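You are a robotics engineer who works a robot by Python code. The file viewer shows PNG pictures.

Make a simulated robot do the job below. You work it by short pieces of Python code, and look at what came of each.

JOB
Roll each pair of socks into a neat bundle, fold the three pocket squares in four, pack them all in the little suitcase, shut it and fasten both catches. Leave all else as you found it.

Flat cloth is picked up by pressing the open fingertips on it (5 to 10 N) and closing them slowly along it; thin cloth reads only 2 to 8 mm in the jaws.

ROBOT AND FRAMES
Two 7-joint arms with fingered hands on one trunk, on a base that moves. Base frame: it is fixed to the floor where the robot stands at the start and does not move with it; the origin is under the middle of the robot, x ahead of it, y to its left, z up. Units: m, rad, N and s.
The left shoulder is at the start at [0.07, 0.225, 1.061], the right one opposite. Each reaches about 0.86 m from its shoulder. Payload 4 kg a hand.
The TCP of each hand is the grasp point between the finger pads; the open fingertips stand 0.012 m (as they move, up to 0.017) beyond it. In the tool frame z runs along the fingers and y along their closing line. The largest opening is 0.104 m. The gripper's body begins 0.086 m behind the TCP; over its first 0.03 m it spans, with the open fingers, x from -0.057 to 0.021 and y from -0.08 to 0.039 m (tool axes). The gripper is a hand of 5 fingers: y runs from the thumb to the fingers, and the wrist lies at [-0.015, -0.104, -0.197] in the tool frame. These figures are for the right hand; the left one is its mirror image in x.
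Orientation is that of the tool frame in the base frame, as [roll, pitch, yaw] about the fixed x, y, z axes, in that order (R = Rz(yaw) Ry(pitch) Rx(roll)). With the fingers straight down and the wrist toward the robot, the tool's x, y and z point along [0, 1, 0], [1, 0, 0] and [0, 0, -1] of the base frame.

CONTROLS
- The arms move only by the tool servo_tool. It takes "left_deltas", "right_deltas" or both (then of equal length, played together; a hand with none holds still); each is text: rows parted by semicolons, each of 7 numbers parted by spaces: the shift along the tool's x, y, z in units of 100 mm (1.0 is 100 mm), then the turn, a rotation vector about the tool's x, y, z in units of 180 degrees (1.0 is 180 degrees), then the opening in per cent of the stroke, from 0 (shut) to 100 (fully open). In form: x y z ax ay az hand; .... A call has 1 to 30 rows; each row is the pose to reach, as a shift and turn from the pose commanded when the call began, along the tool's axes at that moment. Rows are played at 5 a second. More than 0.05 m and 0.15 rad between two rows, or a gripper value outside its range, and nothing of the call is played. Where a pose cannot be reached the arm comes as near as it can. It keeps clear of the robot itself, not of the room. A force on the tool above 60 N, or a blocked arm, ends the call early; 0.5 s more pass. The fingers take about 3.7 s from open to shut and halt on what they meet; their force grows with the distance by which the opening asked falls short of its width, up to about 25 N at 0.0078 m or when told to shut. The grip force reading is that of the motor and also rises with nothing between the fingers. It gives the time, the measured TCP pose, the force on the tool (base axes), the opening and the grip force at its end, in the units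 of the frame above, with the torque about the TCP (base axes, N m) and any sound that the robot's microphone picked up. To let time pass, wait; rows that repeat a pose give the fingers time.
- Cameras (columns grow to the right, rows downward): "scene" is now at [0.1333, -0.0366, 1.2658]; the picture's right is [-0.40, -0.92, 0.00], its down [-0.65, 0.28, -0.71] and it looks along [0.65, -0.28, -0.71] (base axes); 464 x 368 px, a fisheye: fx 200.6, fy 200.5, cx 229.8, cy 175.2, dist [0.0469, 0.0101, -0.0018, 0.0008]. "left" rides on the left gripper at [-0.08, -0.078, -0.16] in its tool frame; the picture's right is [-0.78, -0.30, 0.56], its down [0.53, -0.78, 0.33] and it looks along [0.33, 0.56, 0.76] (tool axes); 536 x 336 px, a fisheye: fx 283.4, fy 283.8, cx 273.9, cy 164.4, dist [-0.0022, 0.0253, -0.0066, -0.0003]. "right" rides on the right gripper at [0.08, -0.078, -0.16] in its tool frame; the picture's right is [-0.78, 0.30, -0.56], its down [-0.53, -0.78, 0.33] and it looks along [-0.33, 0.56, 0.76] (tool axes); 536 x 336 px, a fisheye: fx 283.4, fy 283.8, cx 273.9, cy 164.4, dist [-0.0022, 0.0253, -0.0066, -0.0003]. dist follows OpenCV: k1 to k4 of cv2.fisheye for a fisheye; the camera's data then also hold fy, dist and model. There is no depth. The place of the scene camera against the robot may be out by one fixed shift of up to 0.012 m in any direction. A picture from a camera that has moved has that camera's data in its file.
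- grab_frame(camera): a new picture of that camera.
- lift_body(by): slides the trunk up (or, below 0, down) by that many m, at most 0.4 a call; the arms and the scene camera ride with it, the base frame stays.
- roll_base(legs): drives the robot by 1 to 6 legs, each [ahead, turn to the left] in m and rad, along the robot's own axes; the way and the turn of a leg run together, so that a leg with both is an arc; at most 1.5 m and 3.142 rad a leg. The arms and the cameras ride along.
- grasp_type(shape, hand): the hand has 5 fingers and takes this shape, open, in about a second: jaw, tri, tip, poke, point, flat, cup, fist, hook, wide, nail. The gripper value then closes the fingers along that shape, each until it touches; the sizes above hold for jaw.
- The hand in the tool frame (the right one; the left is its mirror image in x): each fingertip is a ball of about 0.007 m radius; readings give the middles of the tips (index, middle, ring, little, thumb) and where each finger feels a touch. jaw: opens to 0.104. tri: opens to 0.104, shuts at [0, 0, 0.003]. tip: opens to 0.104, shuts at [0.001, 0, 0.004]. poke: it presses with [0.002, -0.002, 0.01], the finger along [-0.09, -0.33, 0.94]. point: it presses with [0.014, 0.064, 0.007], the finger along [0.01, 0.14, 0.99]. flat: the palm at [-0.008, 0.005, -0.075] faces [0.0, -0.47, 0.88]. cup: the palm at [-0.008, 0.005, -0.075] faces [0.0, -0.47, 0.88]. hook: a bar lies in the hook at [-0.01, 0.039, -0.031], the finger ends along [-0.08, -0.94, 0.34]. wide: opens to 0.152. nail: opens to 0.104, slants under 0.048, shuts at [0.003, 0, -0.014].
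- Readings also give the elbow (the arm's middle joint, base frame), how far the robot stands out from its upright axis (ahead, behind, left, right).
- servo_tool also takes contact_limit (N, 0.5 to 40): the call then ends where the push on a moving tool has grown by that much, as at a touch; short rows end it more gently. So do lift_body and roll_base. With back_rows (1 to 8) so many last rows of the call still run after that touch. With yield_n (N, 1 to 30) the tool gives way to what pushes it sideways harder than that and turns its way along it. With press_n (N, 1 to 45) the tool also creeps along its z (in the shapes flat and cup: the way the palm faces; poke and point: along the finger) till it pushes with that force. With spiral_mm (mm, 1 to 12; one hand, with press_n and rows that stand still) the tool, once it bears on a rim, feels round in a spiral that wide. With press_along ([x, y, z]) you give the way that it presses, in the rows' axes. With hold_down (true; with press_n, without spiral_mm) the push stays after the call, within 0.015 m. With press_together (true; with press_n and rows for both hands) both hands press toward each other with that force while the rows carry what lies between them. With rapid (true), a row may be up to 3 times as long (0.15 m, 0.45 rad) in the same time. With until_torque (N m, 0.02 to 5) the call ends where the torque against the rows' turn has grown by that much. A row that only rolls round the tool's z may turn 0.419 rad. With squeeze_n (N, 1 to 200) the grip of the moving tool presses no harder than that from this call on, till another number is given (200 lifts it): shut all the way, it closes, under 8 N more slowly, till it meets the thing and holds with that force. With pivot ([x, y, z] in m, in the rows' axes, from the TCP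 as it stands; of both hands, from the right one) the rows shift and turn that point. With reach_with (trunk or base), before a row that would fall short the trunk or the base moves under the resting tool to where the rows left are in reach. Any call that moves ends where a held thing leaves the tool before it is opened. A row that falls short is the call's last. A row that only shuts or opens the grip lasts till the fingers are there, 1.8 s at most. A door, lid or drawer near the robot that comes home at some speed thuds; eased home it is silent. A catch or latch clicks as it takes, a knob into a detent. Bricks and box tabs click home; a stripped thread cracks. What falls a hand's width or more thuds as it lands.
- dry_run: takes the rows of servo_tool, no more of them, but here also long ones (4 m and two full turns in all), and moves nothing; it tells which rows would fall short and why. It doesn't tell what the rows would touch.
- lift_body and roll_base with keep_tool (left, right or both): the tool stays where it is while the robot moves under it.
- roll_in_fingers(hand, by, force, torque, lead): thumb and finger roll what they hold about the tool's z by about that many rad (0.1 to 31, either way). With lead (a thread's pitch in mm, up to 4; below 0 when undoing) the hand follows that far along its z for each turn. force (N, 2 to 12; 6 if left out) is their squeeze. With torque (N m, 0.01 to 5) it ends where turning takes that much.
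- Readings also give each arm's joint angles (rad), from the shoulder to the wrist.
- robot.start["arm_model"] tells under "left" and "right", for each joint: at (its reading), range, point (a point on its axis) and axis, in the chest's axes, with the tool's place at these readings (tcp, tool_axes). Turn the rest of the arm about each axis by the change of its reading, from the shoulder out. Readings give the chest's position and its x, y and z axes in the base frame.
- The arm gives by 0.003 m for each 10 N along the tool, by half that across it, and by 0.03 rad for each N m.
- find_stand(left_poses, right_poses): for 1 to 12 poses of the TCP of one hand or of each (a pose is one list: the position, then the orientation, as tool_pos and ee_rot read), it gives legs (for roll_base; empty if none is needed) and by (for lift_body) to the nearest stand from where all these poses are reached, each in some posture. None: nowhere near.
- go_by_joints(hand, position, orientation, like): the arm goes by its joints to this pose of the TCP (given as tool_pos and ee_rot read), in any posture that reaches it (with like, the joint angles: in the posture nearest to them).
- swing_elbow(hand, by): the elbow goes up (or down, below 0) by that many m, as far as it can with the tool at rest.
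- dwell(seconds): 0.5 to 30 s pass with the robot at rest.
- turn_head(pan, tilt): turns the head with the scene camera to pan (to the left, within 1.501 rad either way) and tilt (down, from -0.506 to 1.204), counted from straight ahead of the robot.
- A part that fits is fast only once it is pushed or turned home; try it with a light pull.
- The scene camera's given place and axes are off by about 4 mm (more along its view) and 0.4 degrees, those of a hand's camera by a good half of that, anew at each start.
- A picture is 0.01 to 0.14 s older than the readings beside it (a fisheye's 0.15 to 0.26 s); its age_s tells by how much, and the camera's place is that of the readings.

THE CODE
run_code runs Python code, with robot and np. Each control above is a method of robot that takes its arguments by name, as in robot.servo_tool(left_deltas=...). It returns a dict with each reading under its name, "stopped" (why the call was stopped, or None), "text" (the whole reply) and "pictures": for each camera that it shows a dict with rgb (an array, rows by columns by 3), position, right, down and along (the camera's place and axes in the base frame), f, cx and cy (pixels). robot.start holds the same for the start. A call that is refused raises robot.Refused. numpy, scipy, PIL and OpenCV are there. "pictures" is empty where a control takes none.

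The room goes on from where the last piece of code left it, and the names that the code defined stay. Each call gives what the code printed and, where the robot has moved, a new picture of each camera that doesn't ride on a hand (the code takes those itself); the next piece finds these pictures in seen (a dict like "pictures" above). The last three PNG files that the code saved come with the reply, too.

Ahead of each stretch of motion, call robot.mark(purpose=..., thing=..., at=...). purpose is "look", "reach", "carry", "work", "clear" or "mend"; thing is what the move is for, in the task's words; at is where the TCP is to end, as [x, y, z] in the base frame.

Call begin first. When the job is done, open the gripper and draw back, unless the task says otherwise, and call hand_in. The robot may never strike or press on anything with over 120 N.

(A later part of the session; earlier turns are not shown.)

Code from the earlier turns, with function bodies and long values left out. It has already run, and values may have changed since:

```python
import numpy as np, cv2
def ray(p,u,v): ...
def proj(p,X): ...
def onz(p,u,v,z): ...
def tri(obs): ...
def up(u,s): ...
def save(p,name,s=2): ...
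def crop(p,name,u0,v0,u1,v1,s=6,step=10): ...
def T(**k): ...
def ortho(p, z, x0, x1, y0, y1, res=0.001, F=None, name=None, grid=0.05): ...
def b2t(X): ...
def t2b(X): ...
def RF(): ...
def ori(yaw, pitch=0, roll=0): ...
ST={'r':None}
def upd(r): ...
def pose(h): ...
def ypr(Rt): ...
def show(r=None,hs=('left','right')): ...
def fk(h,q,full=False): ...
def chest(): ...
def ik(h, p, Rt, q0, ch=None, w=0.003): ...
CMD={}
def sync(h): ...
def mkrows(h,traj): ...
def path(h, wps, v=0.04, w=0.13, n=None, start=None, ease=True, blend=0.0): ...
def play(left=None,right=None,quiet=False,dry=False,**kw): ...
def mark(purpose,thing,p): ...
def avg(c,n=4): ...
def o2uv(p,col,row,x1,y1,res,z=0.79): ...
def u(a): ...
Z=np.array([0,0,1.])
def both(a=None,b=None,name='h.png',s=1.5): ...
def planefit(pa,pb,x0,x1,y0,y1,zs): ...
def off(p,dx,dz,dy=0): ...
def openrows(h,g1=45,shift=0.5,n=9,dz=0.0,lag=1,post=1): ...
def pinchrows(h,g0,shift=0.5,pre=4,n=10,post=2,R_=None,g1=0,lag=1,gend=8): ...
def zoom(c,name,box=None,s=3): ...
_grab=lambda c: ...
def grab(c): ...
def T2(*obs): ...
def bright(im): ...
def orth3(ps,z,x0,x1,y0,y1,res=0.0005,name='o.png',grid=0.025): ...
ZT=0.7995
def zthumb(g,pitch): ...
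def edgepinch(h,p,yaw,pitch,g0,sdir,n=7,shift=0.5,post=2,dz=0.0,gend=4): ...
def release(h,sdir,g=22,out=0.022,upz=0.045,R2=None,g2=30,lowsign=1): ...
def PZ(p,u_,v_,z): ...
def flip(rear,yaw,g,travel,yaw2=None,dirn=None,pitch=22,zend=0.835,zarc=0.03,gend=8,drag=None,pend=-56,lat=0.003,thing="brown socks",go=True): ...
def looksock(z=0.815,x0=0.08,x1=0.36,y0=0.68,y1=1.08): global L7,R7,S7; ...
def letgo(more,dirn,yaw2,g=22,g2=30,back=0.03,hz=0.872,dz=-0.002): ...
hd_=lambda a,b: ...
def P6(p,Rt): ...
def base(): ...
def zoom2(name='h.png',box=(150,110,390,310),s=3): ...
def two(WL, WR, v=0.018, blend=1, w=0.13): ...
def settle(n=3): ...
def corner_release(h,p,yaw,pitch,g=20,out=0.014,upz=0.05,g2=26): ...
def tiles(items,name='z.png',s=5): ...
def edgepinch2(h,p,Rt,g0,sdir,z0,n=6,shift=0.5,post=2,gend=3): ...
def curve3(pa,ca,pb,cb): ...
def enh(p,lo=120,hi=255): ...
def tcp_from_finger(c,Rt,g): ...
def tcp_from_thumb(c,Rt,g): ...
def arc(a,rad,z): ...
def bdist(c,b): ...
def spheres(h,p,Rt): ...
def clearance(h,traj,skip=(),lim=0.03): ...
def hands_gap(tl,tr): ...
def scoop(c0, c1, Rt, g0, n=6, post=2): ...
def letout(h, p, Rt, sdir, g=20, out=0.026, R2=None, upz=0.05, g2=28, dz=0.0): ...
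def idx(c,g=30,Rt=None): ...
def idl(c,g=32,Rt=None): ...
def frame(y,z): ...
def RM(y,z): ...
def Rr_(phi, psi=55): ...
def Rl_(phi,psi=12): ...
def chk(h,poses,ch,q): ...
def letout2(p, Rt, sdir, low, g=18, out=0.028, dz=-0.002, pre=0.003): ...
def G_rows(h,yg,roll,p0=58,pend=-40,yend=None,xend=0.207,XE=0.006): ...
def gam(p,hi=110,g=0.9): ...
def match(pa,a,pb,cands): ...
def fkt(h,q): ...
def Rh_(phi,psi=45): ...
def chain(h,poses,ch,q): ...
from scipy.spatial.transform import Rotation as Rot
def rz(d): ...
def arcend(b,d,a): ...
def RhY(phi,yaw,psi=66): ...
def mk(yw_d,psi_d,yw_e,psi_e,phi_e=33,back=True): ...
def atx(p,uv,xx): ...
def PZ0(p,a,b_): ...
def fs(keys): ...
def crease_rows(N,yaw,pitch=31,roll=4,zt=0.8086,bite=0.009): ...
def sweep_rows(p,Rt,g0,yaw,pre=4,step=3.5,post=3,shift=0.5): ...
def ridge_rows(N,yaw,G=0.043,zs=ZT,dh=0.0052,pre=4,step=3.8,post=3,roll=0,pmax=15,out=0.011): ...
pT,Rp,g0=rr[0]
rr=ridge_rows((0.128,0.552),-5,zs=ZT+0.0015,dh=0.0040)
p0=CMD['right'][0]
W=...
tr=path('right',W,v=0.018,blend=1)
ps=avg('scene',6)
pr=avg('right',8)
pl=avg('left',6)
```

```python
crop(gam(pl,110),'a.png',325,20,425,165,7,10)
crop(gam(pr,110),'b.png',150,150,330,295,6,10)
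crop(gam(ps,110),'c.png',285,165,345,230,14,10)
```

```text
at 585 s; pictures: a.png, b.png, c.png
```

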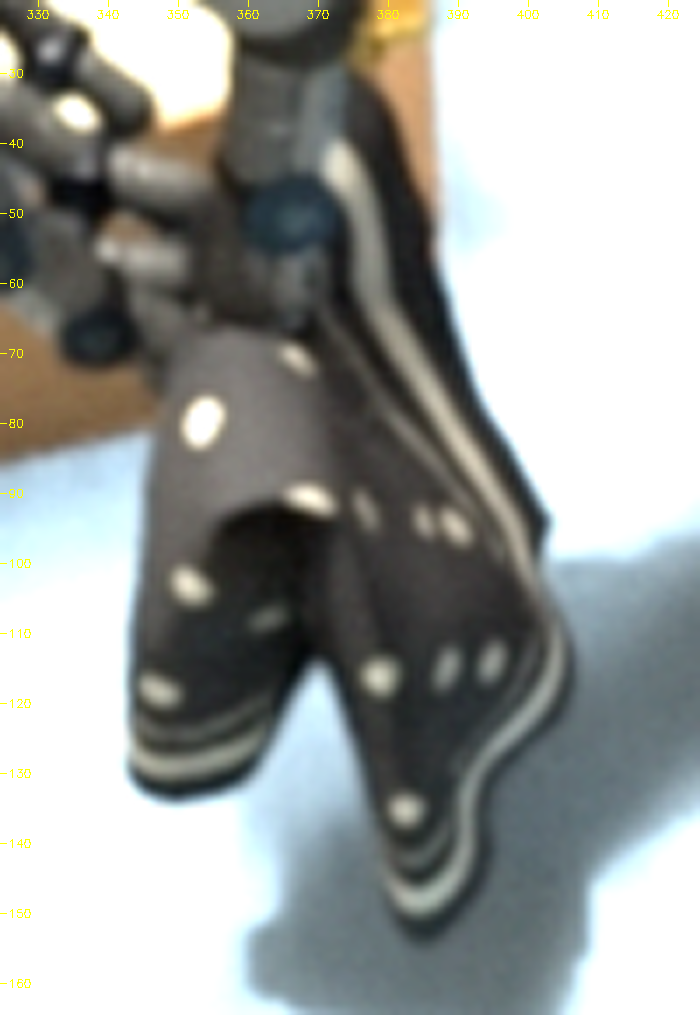

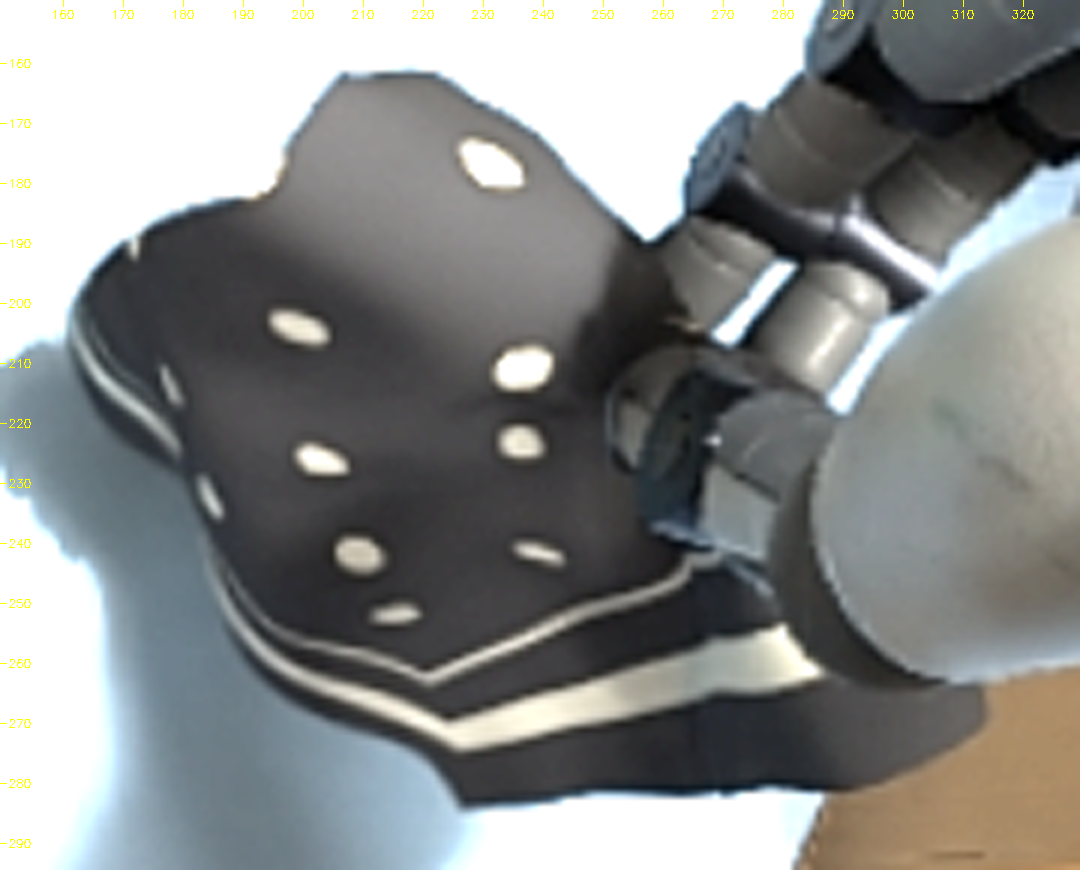

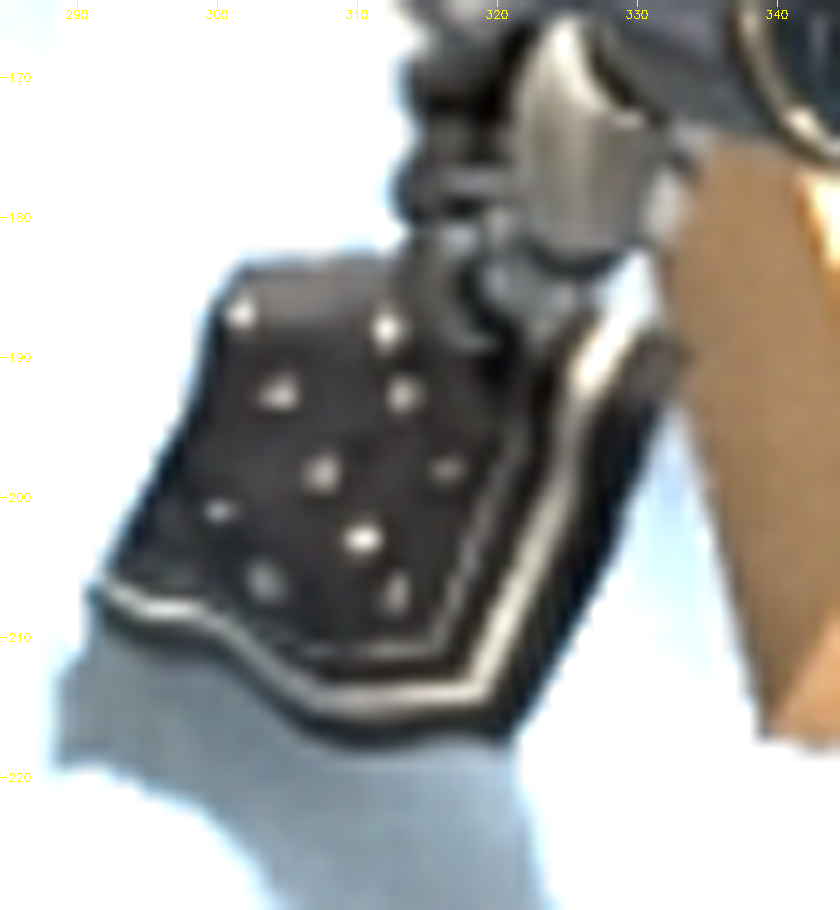

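```python
T2((pr,226,284),(ps,321,217),(pl,403,94))
T2((pr,161,207),(ps,291,207.5),(pl,385,154))
T2((pr,313,268),(ps,333,191),(pl,374,30))
print('centre dot'); T2((pr,194,179),(ps,301.8,187),(pl,368,91))
print('dot on ridge'); T2((pr,232,177),(pl,353.5,80))
o=b2t(pl['position'])
for uv in ((350,134),(351.5,103),(347,118)):
    X=PZ0(pl,*uv)
    for yy in (0.58,0.60): t=(yy-o[1])/(X[1]-o[1]); print(uv,(o+(X-o)*t).round(3))
```

```text
[0.1808 0.4998 0.838 ] [0.0007 0.0006 0.0006]
[0.2056 0.6037 0.8422] [0.0035 0.0031 0.0018]
[0.1817 0.5017 0.9668] [0.0054 0.0023 0.0034]
centre dot
[0.1859 0.5993 0.9631] [0.0005 0.0014 0.0011]
dot on ridge
[0.2026 0.5809 0.9667] [0.0003 0.0003]
(350, 134) [0.251 0.58  0.868]
(350, 134) [0.236 0.6   0.897]
(351.5, 103) [0.221 0.58  0.93 ]
(351.5, 103) [0.21  0.6   0.953]
(347, 118) [0.239 0.58  0.904]
(347, 118) [0.226 0.6   0.929]
at 585 s; pictures: none, as the robot has not moved
```

```python
crop(gam(ps,90),'a.png',110,230,330,368,5,10)
b=base()
for dd in (0.13,0.16):
    ch=(b[0]+dd*np.cos(b[2]),b[1]+dd*np.sin(b[2]),b[2],1.14); print(np.round(ch,3))
    chk('right',[(np.array([0.43,0.33,0.94]),ori(0,8,0)),(np.array([0.35,0.33,0.83]),ori(0,14,0)),(np.array([0.43,0.205,0.94]),ori(0,8,0)),(np.array([0.35,0.205,0.83]),ori(0,14,0)),(np.array([0.43,0.08,0.94]),ori(0,14,0)),(np.array([0.35,0.08,0.83]),ori(0,14,0)),(np.array([0.14,0.735,0.813]),ori(0,7,0))],ch,np.array(ST['r']['right_joint angles']))
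```

```text
[-0.266  0.725  0.057  1.14 ]
right [0.43 0.33 0.94] err 0.0 0.0 [ 1.41  1.09 -1.4   1.38  1.18 -0.86  0.46] [0.   0.23 1.12]
right [0.35 0.33 0.83] err 0.0001 0.0 [ 1.06  1.3  -1.4   1.7   0.66 -0.56  0.96] [-0.07  0.2   1.09]
right [0.43  0.205 0.94 ] err 0.0001 0.0 [ 1.27  1.11 -1.12  1.04  1.41 -0.87 -0.07] [-0.01  0.23  1.1 ]
right [0.35  0.205 0.83 ] err 0.0001 0.0 [ 0.94  1.37 -1.26  1.39  1.35 -0.36  0.19] [-0.09  0.19  1.1 ]
right [0.43 0.08 0.94] err 0.0007 0.002 [ 1.37  0.93 -0.95  0.3   1.71 -0.9  -0.84] [0.04 0.26 1.11]
right [0.35 0.08 0.83] err 0.0001 0.0 [ 0.82  1.24 -0.93  0.84  2.05 -0.59 -0.77] [-0.07  0.2   1.06]
right [0.14  0.735 0.813] err 0.0001 0.0 [ 0.34  0.19 -1.02  2.2   2.84  1.84 -2.17] [-0.06  0.47  0.83]
[-0.236  0.727  0.057  1.14 ]
right [0.43 0.33 0.94] err 0.0 0.0 [ 1.41  1.18 -1.42  1.52  1.15 -0.86  0.52] [0.   0.22 1.12]
right [0.35 0.33 0.83] err 0.0001 0.0 [ 1.08  1.38 -1.46  1.81  0.58 -0.55  1.06] [-0.06  0.19  1.1 ]
right [0.43  0.205 0.94 ] err 0.0001 0.0 [ 1.26  1.23 -1.19  1.19  1.44 -0.83  0.  ] [-0.01  0.21  1.11]
right [0.35  0.205 0.83 ] err 0.0001 0.0 [ 0.98  1.46 -1.36  1.5   1.3  -0.31  0.29] [-0.09  0.18  1.11]
right [0.43 0.08 0.94] err 0.0002 0.001 [ 1.24  1.13 -1.02  0.65  1.78 -0.84 -0.66] [0.01 0.22 1.1 ]
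right [0.35 0.08 0.83] err 0.0001 0.0 [ 0.77  1.36 -1.03  0.98  2.21 -0.5  -0.8 ] [-0.07  0.19  1.09]
right [0.14  0.735 0.813] err 0.0001 0.0 [ 0.37  0.23 -1.14  2.27  2.84  1.91 -2.06] [-0.03  0.45  0.84]
at 585 s; pictures: a.png
```

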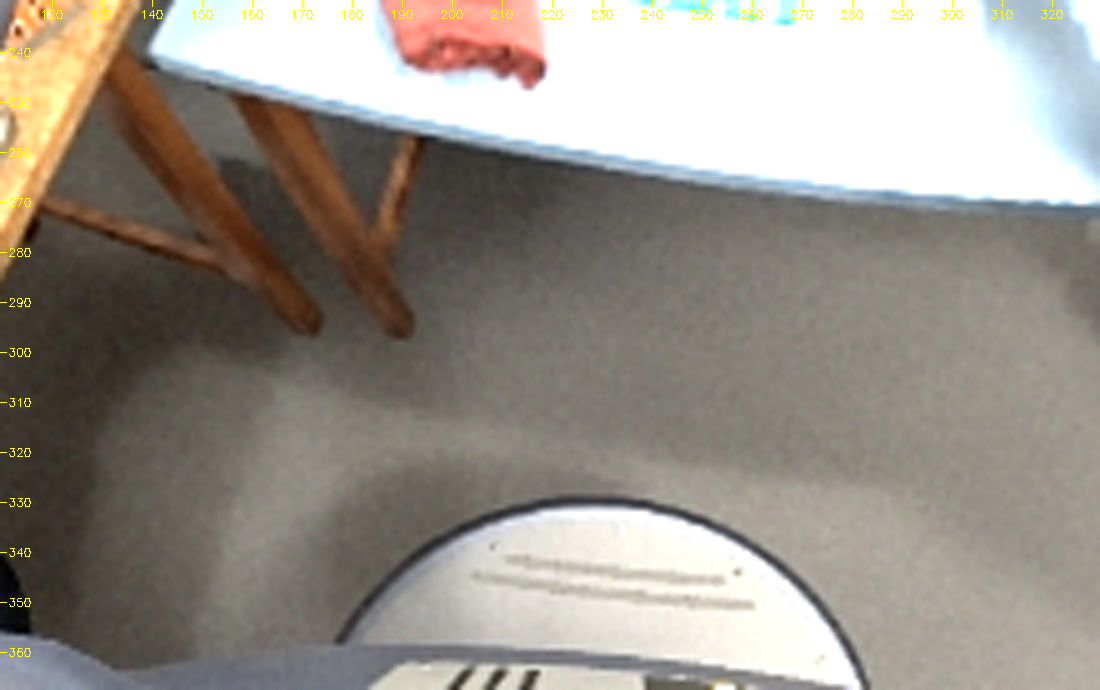

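```python
PZ(ps,190,296,0.0)
mark('carry','black pocket square',np.array([0.35,0.553,0.961]))
r=upd(robot.roll_base(legs=[[0.15,0.0]])); sync('left'); sync('right'); print(r['stopped']); show(); print(base())
p0=CMD['right'][0]
W=[(np.array([0.36,0.52,1.04]),ori(5,6,0),0),(np.array([0.375,0.40,1.055]),ori(0,8,0),0),(np.array([0.385,0.33,1.04]),ori(0,8,0),0)]
tr=path('right',W,v=0.028,blend=1)
d=play(right=tr,dry=True)
if 'every row is in reach' in d['text']:
    mark('carry','black pocket square',W[-1][0])
    play(right=tr)
    settle()
    ps=avg('scene',6); pr=avg('right',8); pl=avg('left',6)
    both(gam(pl,160),gam(pr,160))
```

```text
[0.0504 1.0575 0.    ]
None
left t=586.5 [0.3685 0.7513 1.018 ] [-59.5   8.1  -0.2] F [ 0.2 -2.   1.8] w 0.0243 gf 0.1 elb [0.11 1.06 1.06]
right t=586.5 [0.3481 0.551  0.9602] [9.6 3.6 0.3] F [ 0.5 -1.4  1.5] w 0.0067 gf 13.6 elb [0.06 0.26 1.13]
   right_touch [None, None, None, None, [0.0051, -0.0061, 0.0102]]
[-0.2509  0.7243  0.051 ]
every row is in reach
right fingertips at the last pose, as now bent (base frame): [[0.788, 0.007, 1.039], [0.781, -0.009, 1.038], [0.77, -0.023, 1.042], [0.765, -0.037, 1.054], [0.771, 0.009, 1.039]]
right t=589.3 [0.3835 0.3291 1.0409] [0.  8.1 0.3] F [ 0.8  0.7 -0.3] w 0.0067 gf 13.6 elb [-0.03  0.2   1.15]
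at 591 s; pictures: scene, h.png
```

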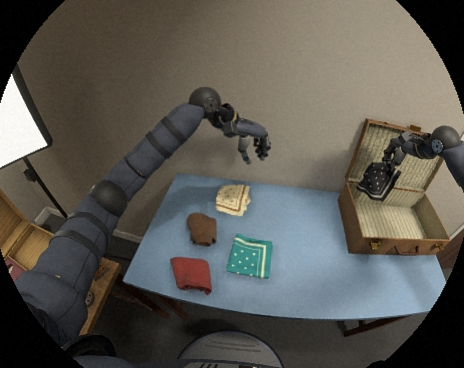

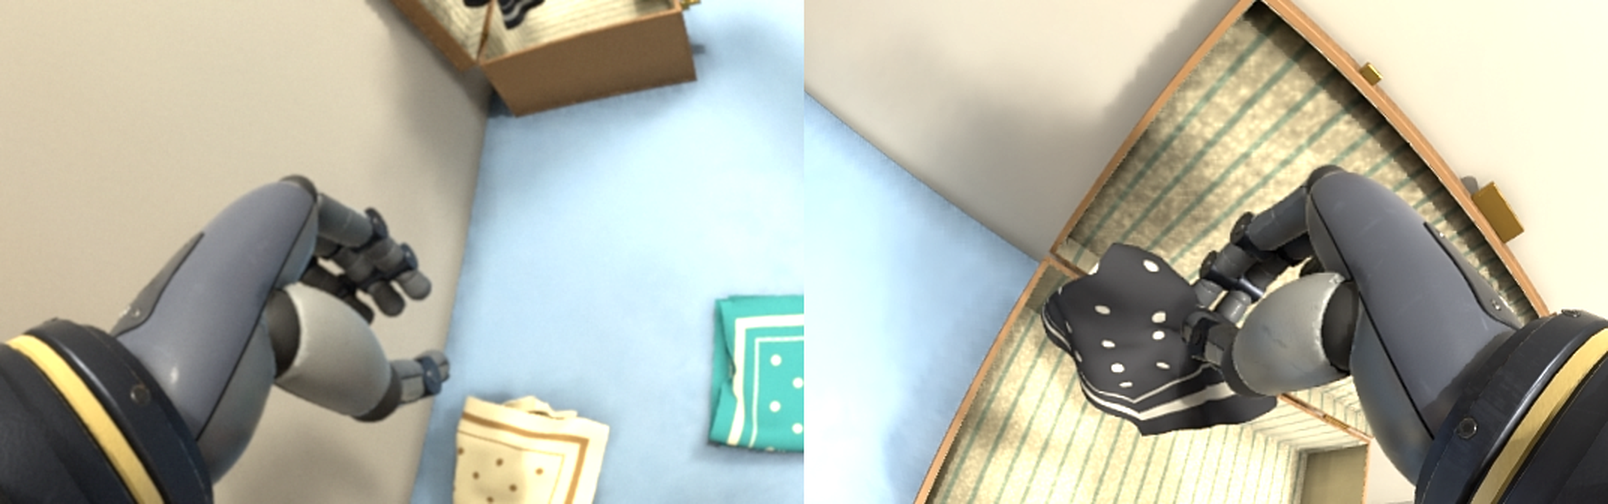

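```python
crop(gam(ps,160),'a.png',330,110,464,265,7,10)
save(gam(pr,200),'b.png',2)
print('back-left rim'); T2((pr,160,174),(pl,321,43),(ps,347,180))
print('front-left rim'); T2((pl,454,7),(ps,362,237))
for z_ in (0.895,):
    for uv in ((160,174),(120,252),(80,330),(375,291),(320,264)): PZ(pr,*uv,z_)
```

```text
back-left rim
[0.4508 0.4045 0.9044] [0.0034 0.004  0.0063]
front-left rim
[0.216  0.4073 0.8973] [0.0006 0.0006]
[0.4529 0.4025 0.895 ]
[0.3499 0.4001 0.895 ]
[0.262  0.4034 0.895 ]
[0.4549 0.0031 0.895 ]
[0.455 0.145 0.895]
at 591 s; pictures: a.png, b.png
```

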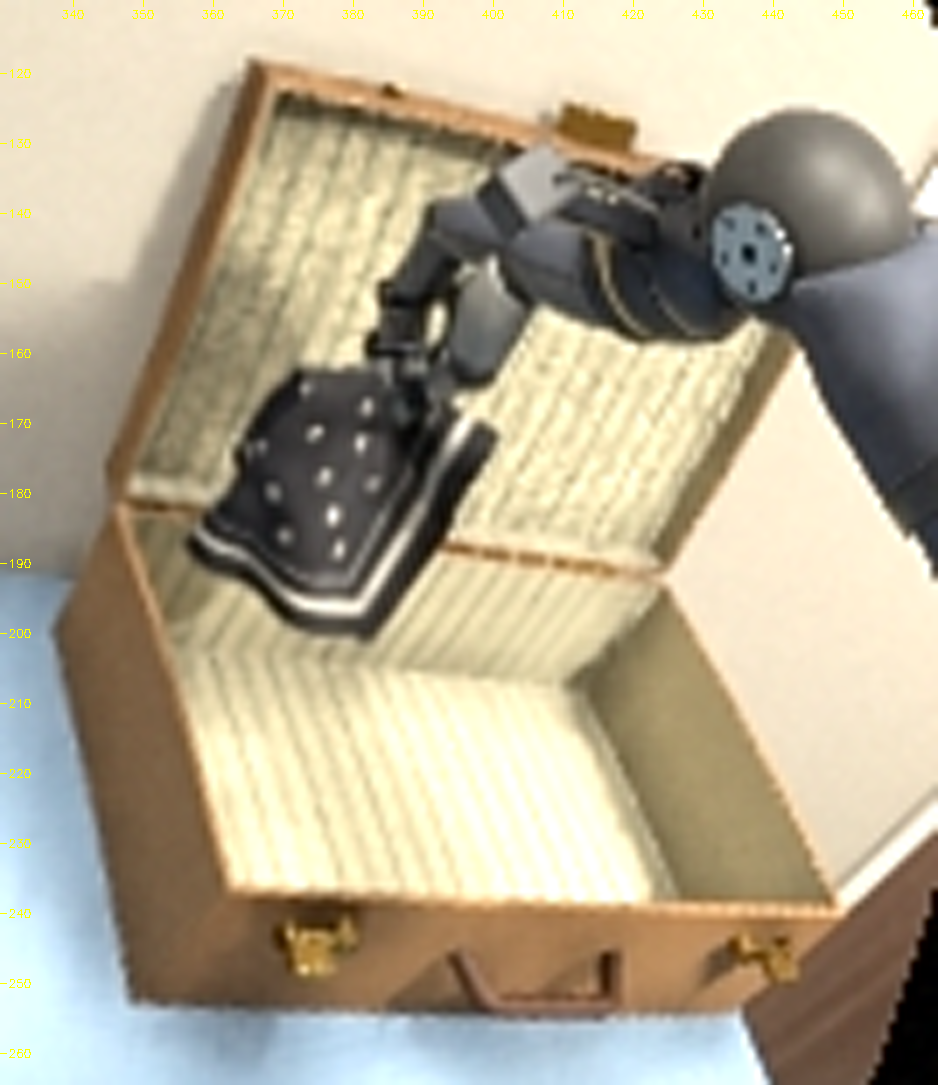

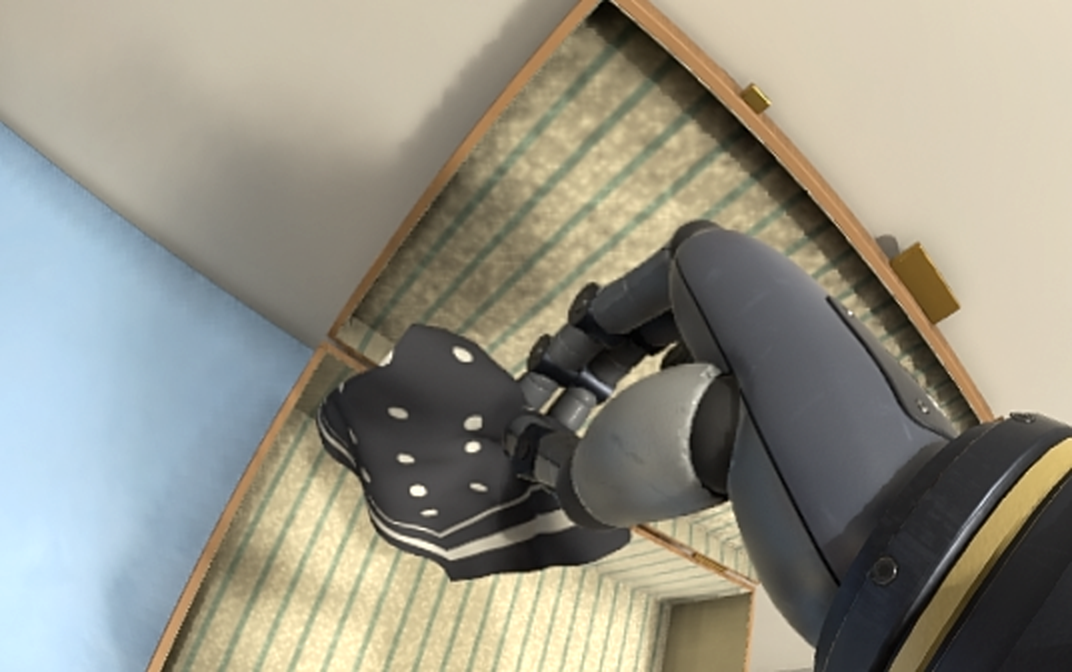

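```python
print('floor corner'); T2((pr,330,300.5),(ps,411,207))
print('stud'); T2((pr,378,49),(ps,385.5,122.5))
print('tab'); T2((pr,463,141),(ps,415,127))
print('rim br'); T2((pr,377,292),(ps,424.5,192.5))
W=[(np.array([0.385,0.322,0.985]),ori(0,8,0),0),(np.array([0.40,0.322,0.96]),ori(0,14,0),0),(np.array([0.42,0.322,0.942]),ori(0,20,0),0)]
tr=path('right',W,v=0.016,blend=1)
mark('carry','black pocket square',W[-1][0])
play(right=tr)
settle()
ps=avg('scene',6); pr=avg('right',8)
crop(gam(ps,160),'a.png',330,150,440,260,8,10)
save(gam(pr,170),'b.png',2)
```

```text
floor corner
[0.439  0.0339 0.8171] [0.0012 0.0012]
stud
[0.4936 0.3297 1.1424] [0.0002 0.0002]
tab
[0.5041 0.1918 1.1477] [0.0006 0.0006]
rim br
[4.532e-01 4.000e-04 8.977e-01] [0.0001 0.0001]
right t=593.1 [0.4193 0.3211 0.9429] [ 0.2 19.9  0. ] F [ 1.1 -0.3  1. ] w 0.0067 gf 14.6 elb [-0.04  0.2   1.12]
at 594 s; pictures: scene, a.png, b.png
```

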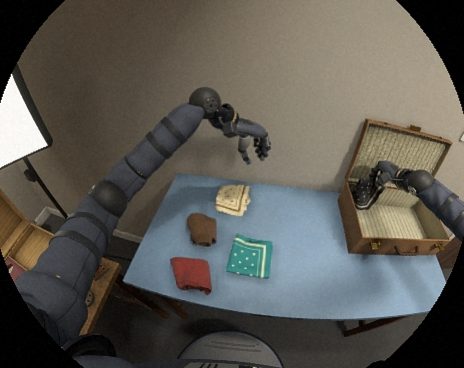

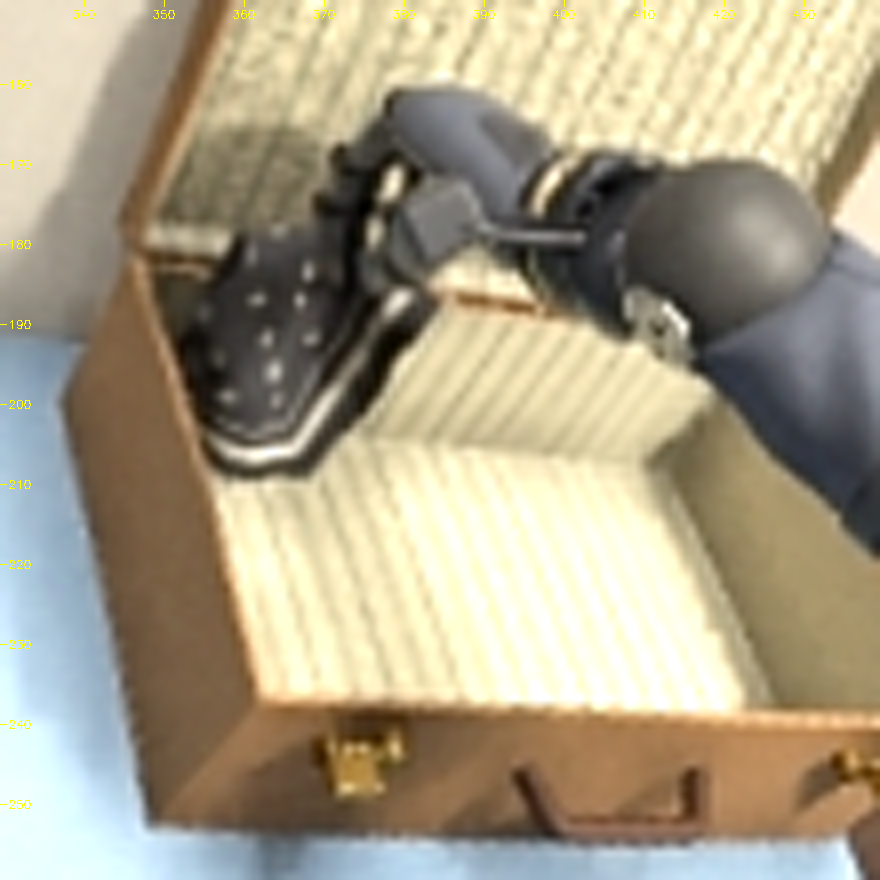

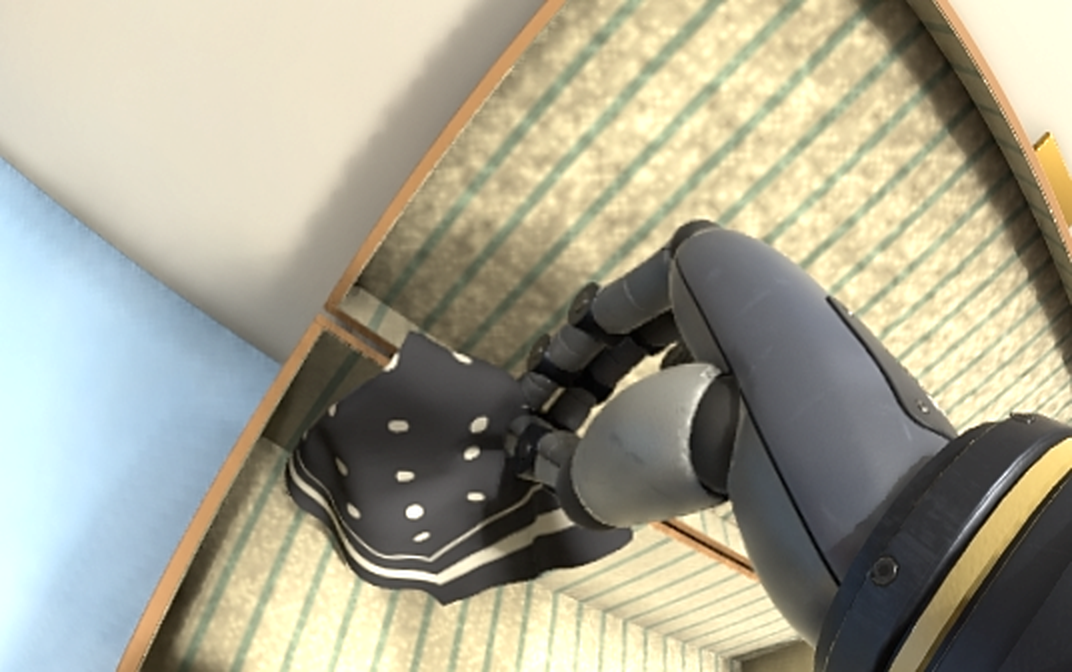

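```python
T2((pr,222,302),(ps,368,209))
T2((pr,190,291),(ps,360,209.3))
for uv in ((131,218),(272,294),(300,308)):
    print([atx(pr,uv,xx).round(3) for xx in (0.446,0.450)])
```

```text
[0.4081 0.279  0.8142] [0.0008 0.0008]
[0.4082 0.3134 0.8076] [0.0012 0.0012]
[array([0.446, 0.397, 0.814]), array([0.45 , 0.397, 0.807])]
[array([0.446, 0.211, 0.807]), array([0.45 , 0.206, 0.8  ])]
[array([0.446, 0.159, 0.8  ]), array([0.45 , 0.152, 0.793])]
at 594 s; pictures: none, as the robot has not moved
```

```python
S=spheres('right',np.zeros(3),Rot.identity()); 
print(type(S)); print(S if not isinstance(S,dict) else {k:(np.round(v[0],3),v[1]) for k,v in S.items()})
pr0=pr
def toolpt(p,uv,h='right',axis=0,val=0.0):
    pt,Rt=pose(h); o=Rt.inv().apply(b2t(p['position'])-pt); X=Rt.inv().apply(PZ0(p,*uv)-pt); t=(val-o[axis])/(X[axis]-o[axis]); return (o+(X-o)*t).round(3)
for uv in ((272,255),(290,262),(305,266),(325,262),(345,256),(365,246),(400,300)): print(uv,toolpt(pr,uv,val=0.005))
```

```text
<class 'list'>
[('wrist', array([-0.015, -0.104, -0.197]), 0.047), ('flange', array([-0.015, -0.07 , -0.15 ]), 0.042), ('cam', array([ 0.08 , -0.078, -0.16 ]), 0.028), ('palm', array([-0.017, -0.035, -0.11 ]), 0.04), ('knI', array([ 0.008,  0.02 , -0.08 ]), 0.018), ('knL', array([-0.042,  0.02 , -0.08 ]), 0.018), ('thb', array([ 0.   , -0.05 , -0.075]), 0.02)]
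(272, 255) [ 0.005 -0.033 -0.03 ]
(290, 262) [ 0.005 -0.038 -0.049]
(305, 266) [ 0.005 -0.041 -0.061]
(325, 262) [ 0.005 -0.04  -0.074]
(345, 256) [ 0.005 -0.039 -0.085]
(365, 246) [ 0.005 -0.036 -0.094]
(400, 300) [ 0.005 -0.057 -0.112]
at 594 s; pictures: none, as the robot has not moved
```

```python
lay=[(0.400,0.939,20),(0.380,0.932,18),(0.353,0.913,14),(0.323,0.878,10),(0.302,0.850,6),(0.293,0.832,4)]
W=[(np.array([x,0.322,z]),ori(0,pt_,0),0) for x,z,pt_ in lay]
tr=path('right',W,v=0.016,blend=1)
mark('carry','black pocket square',W[-1][0])
play(right=tr)
settle()
ps=avg('scene',6); pr=avg('right',8)
crop(gam(ps,160),'a.png',330,160,440,270,8,10)
save(gam(pr,150),'b.png',2)
```

```text
right t=596.5 [0.292  0.3214 0.8331] [0.1 4.1 0.1] F [ 0.8 -1.   2.1] w 0.0067 gf 14.0 elb [-0.09  0.18  1.12]
at 596 s; pictures: scene, a.png, b.png
```

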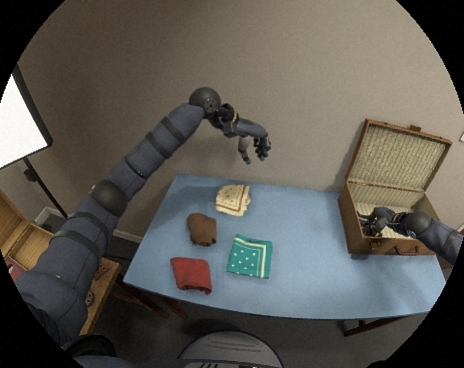

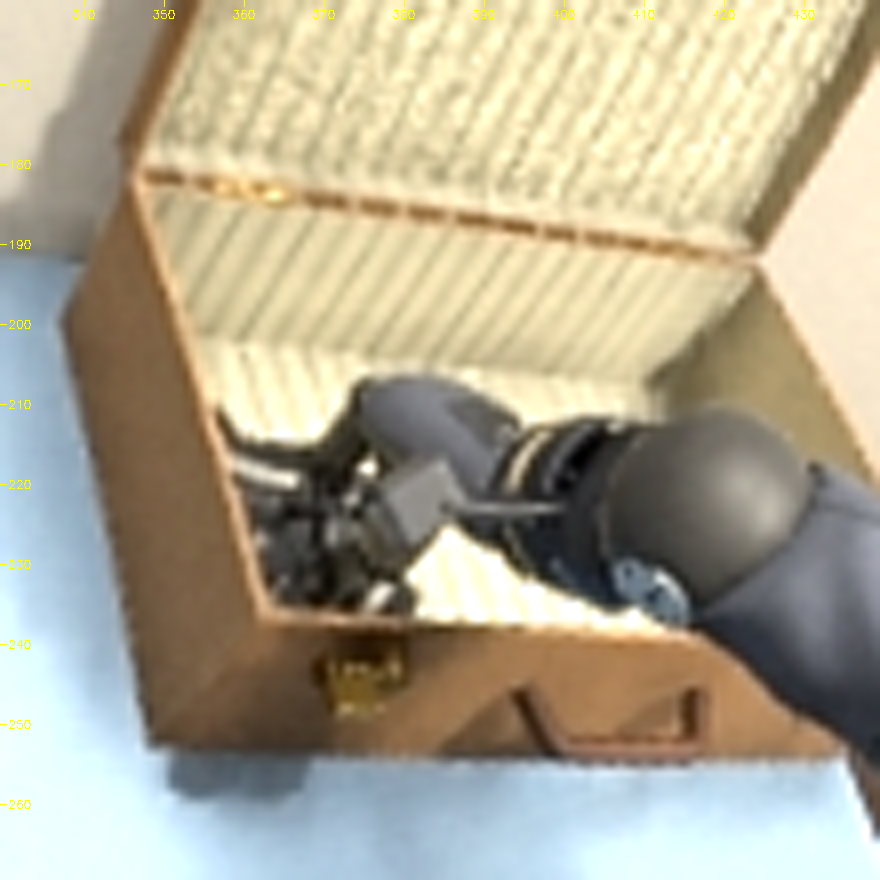

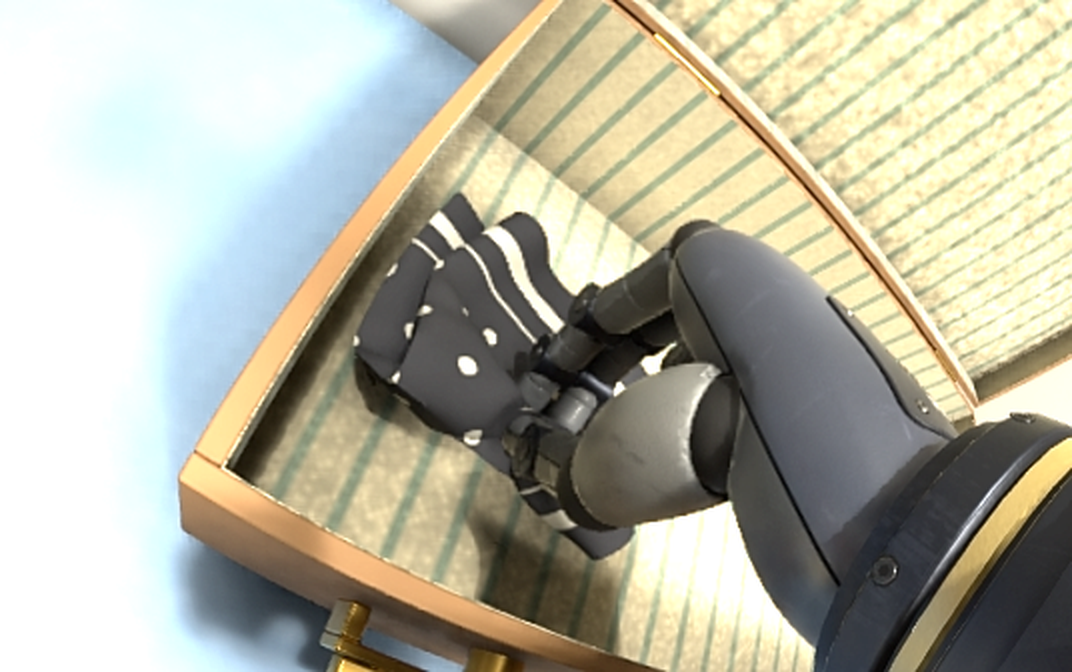

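```python
pr=avg('right',12)
crop(gam(pr,90),'b.png',160,80,340,295,5,10)
for uv,z_ in (((229,97),0.818),((262,106),0.835),((262,106),0.825),((287,147),0.818),((178,171),0.835),((298,280),0.835)): PZ(pr,*uv,z_)
T2((pr,229,97),(ps,356.5,210))
```

```text
[0.3803 0.3831 0.818 ]
[0.3769 0.3578 0.835 ]
[0.3882 0.355  0.825 ]
[0.3723 0.316  0.818 ]
[0.2855 0.3892 0.835 ]
[0.2598 0.2855 0.835 ]
[0.3313 0.3877 0.8754] [0.0076 0.0076]
at 596 s; pictures: b.png
```

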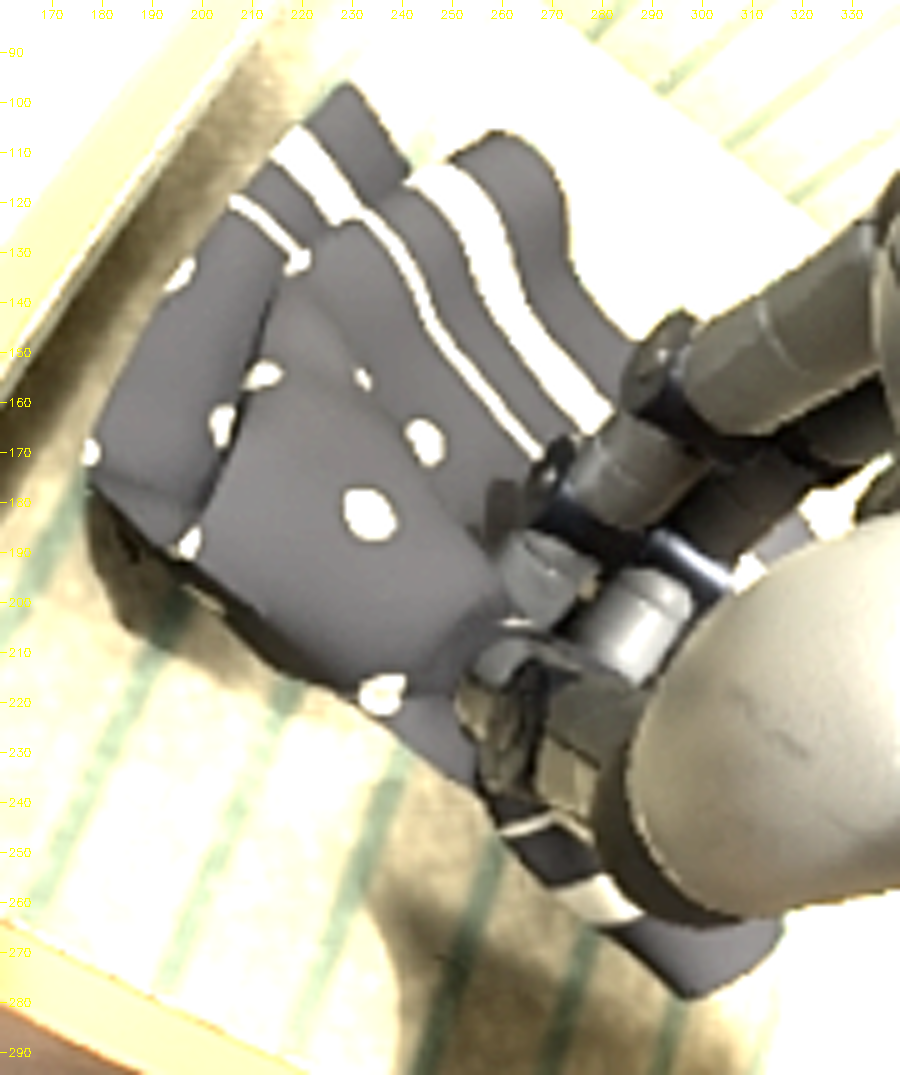

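```python
p0,R0c=CMD['right'][:2]
tr=[(p0+[0.001,0,-0.004],R0c,9),(p0+[0.002,0,-0.006],R0c,14),(p0+[0.002,0,-0.006],R0c,19),(p0+[0.002,0,-0.005],R0c,24),(p0+[0.002,0,-0.002],R0c,29),(p0+[0.002,0,0.006],R0c,33)]
tr+=path('right',[(p0+[0.004,0,0.06],ori(0,3,0),38),(np.array([0.285,0.335,0.95]),ori(0,3,0),38)],v=0.028,start=tr[-1],blend=1)
mark('clear','black pocket square',tr[-1][0])
play(right=tr)
settle()
ps=avg('scene',6); pr=avg('right',10)
crop(gam(ps,160),'a.png',330,160,440,270,8,10)
save(gam(pr,150),'b.png',2)
```

```text
right t=600.3 [0.2837 0.3343 0.9504] [-0.   3.3 -0.1] F [ 0.7 -0.7  0.4] w 0.0388 gf 0.1 elb [-0.11  0.18  1.14]
at 600 s; pictures: scene, a.png, b.png
```

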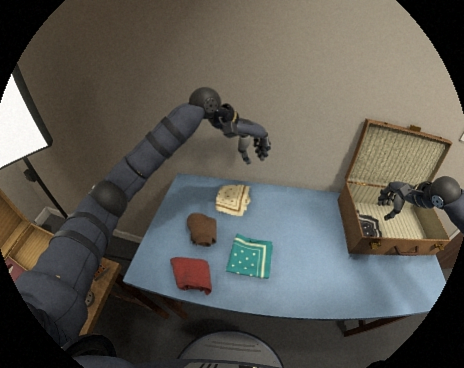

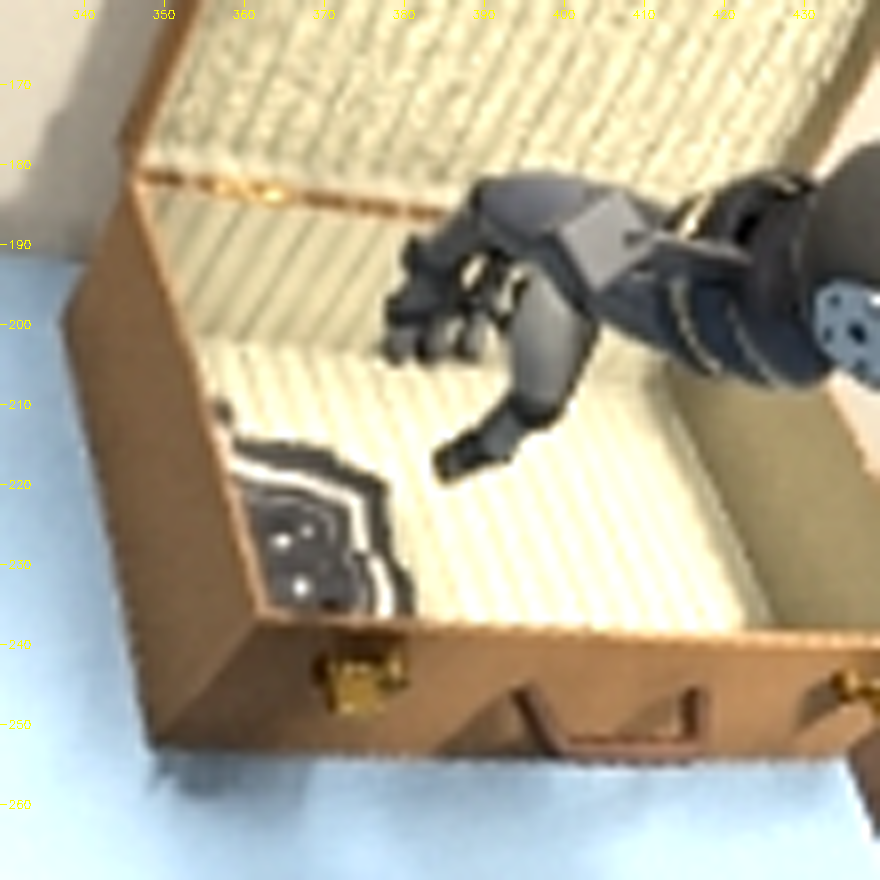

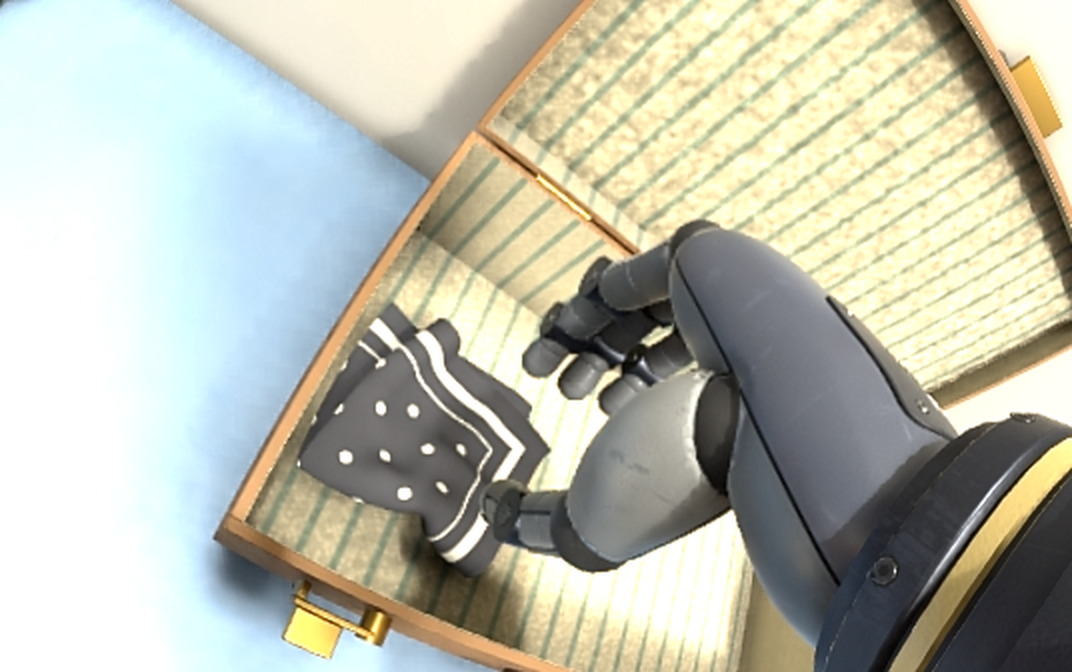

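```python
orth3([gam(pr,110)],0.818,0.21,0.45,0.22,0.42,res=0.0003)
crop(gam(pr,90),'b.png',140,140,290,300,6,10)
crop(gam(pr,220),'c.png',130,275,215,336,12,10)
```

```text
at 600 s; pictures: o.png, b.png, c.png
```

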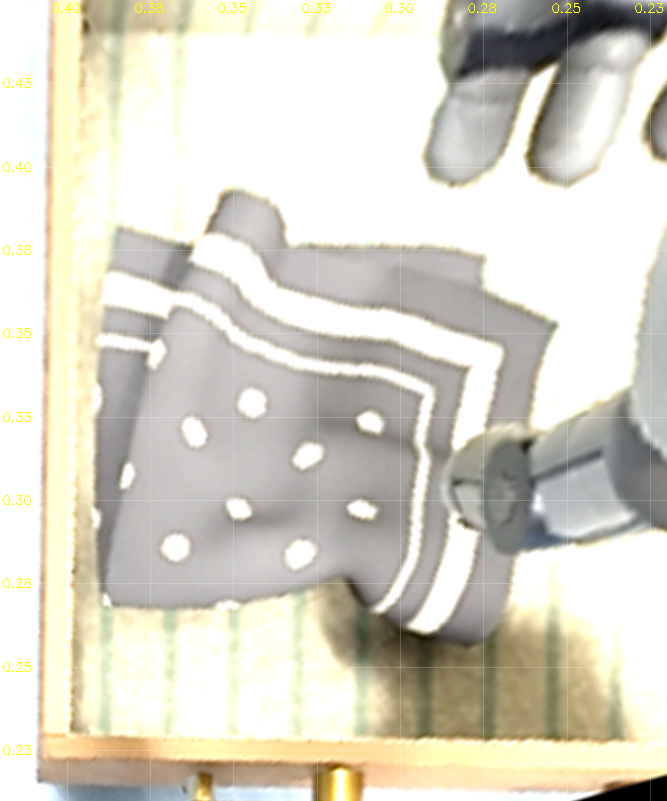

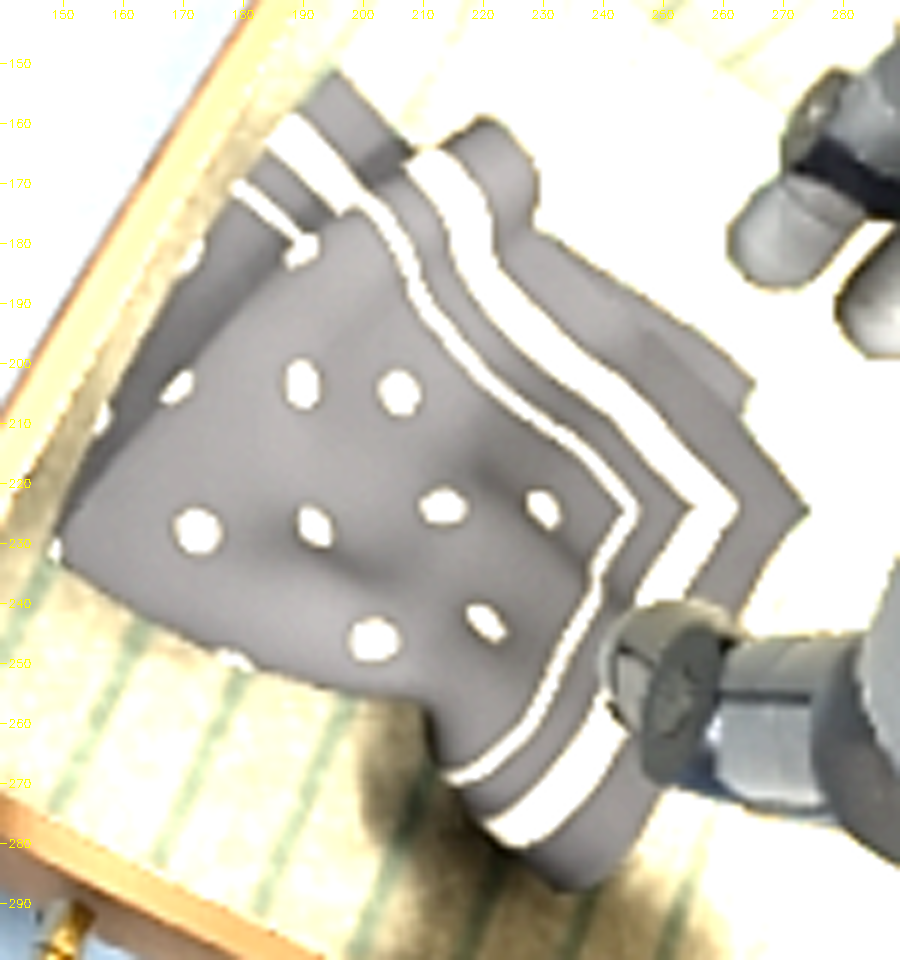

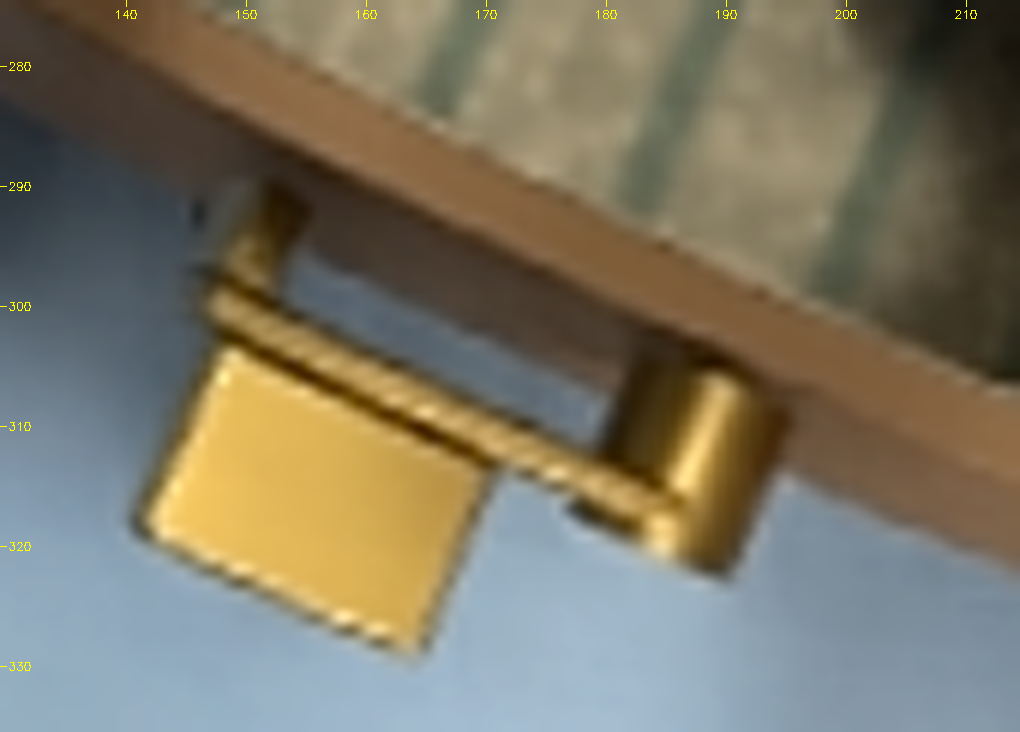

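```python
ps=avg('scene',14)
crop(gam(ps,110),'a.png',352,205,392,240,24,5)
T2((pr,274,224),(ps,377.8,219.5))
T2((pr,262,224),(ps,374.8,222.3))
T2((pr,195,151),(ps,357,209.5))
T2((pr,238,287),(ps,381,235))
for uv,z_ in (((265,203),0.810),((195,151),0.815),((220,159),0.835),((149,232),0.818)): PZ(pr,*uv,z_)
```

```text
[0.3522 0.2555 0.8207] [0.0004 0.0004]
[0.3494 0.2641 0.8074] [0.001 0.001]
[0.332  0.392  0.8918] [0.0023 0.0023]
[0.2528 0.2963 0.8585] [0.0032 0.0032]
[0.378  0.2715 0.81  ]
[0.3838 0.3848 0.815 ]
[0.3807 0.3568 0.835 ]
[0.2694 0.3876 0.818 ]
at 600 s; pictures: a.png
```

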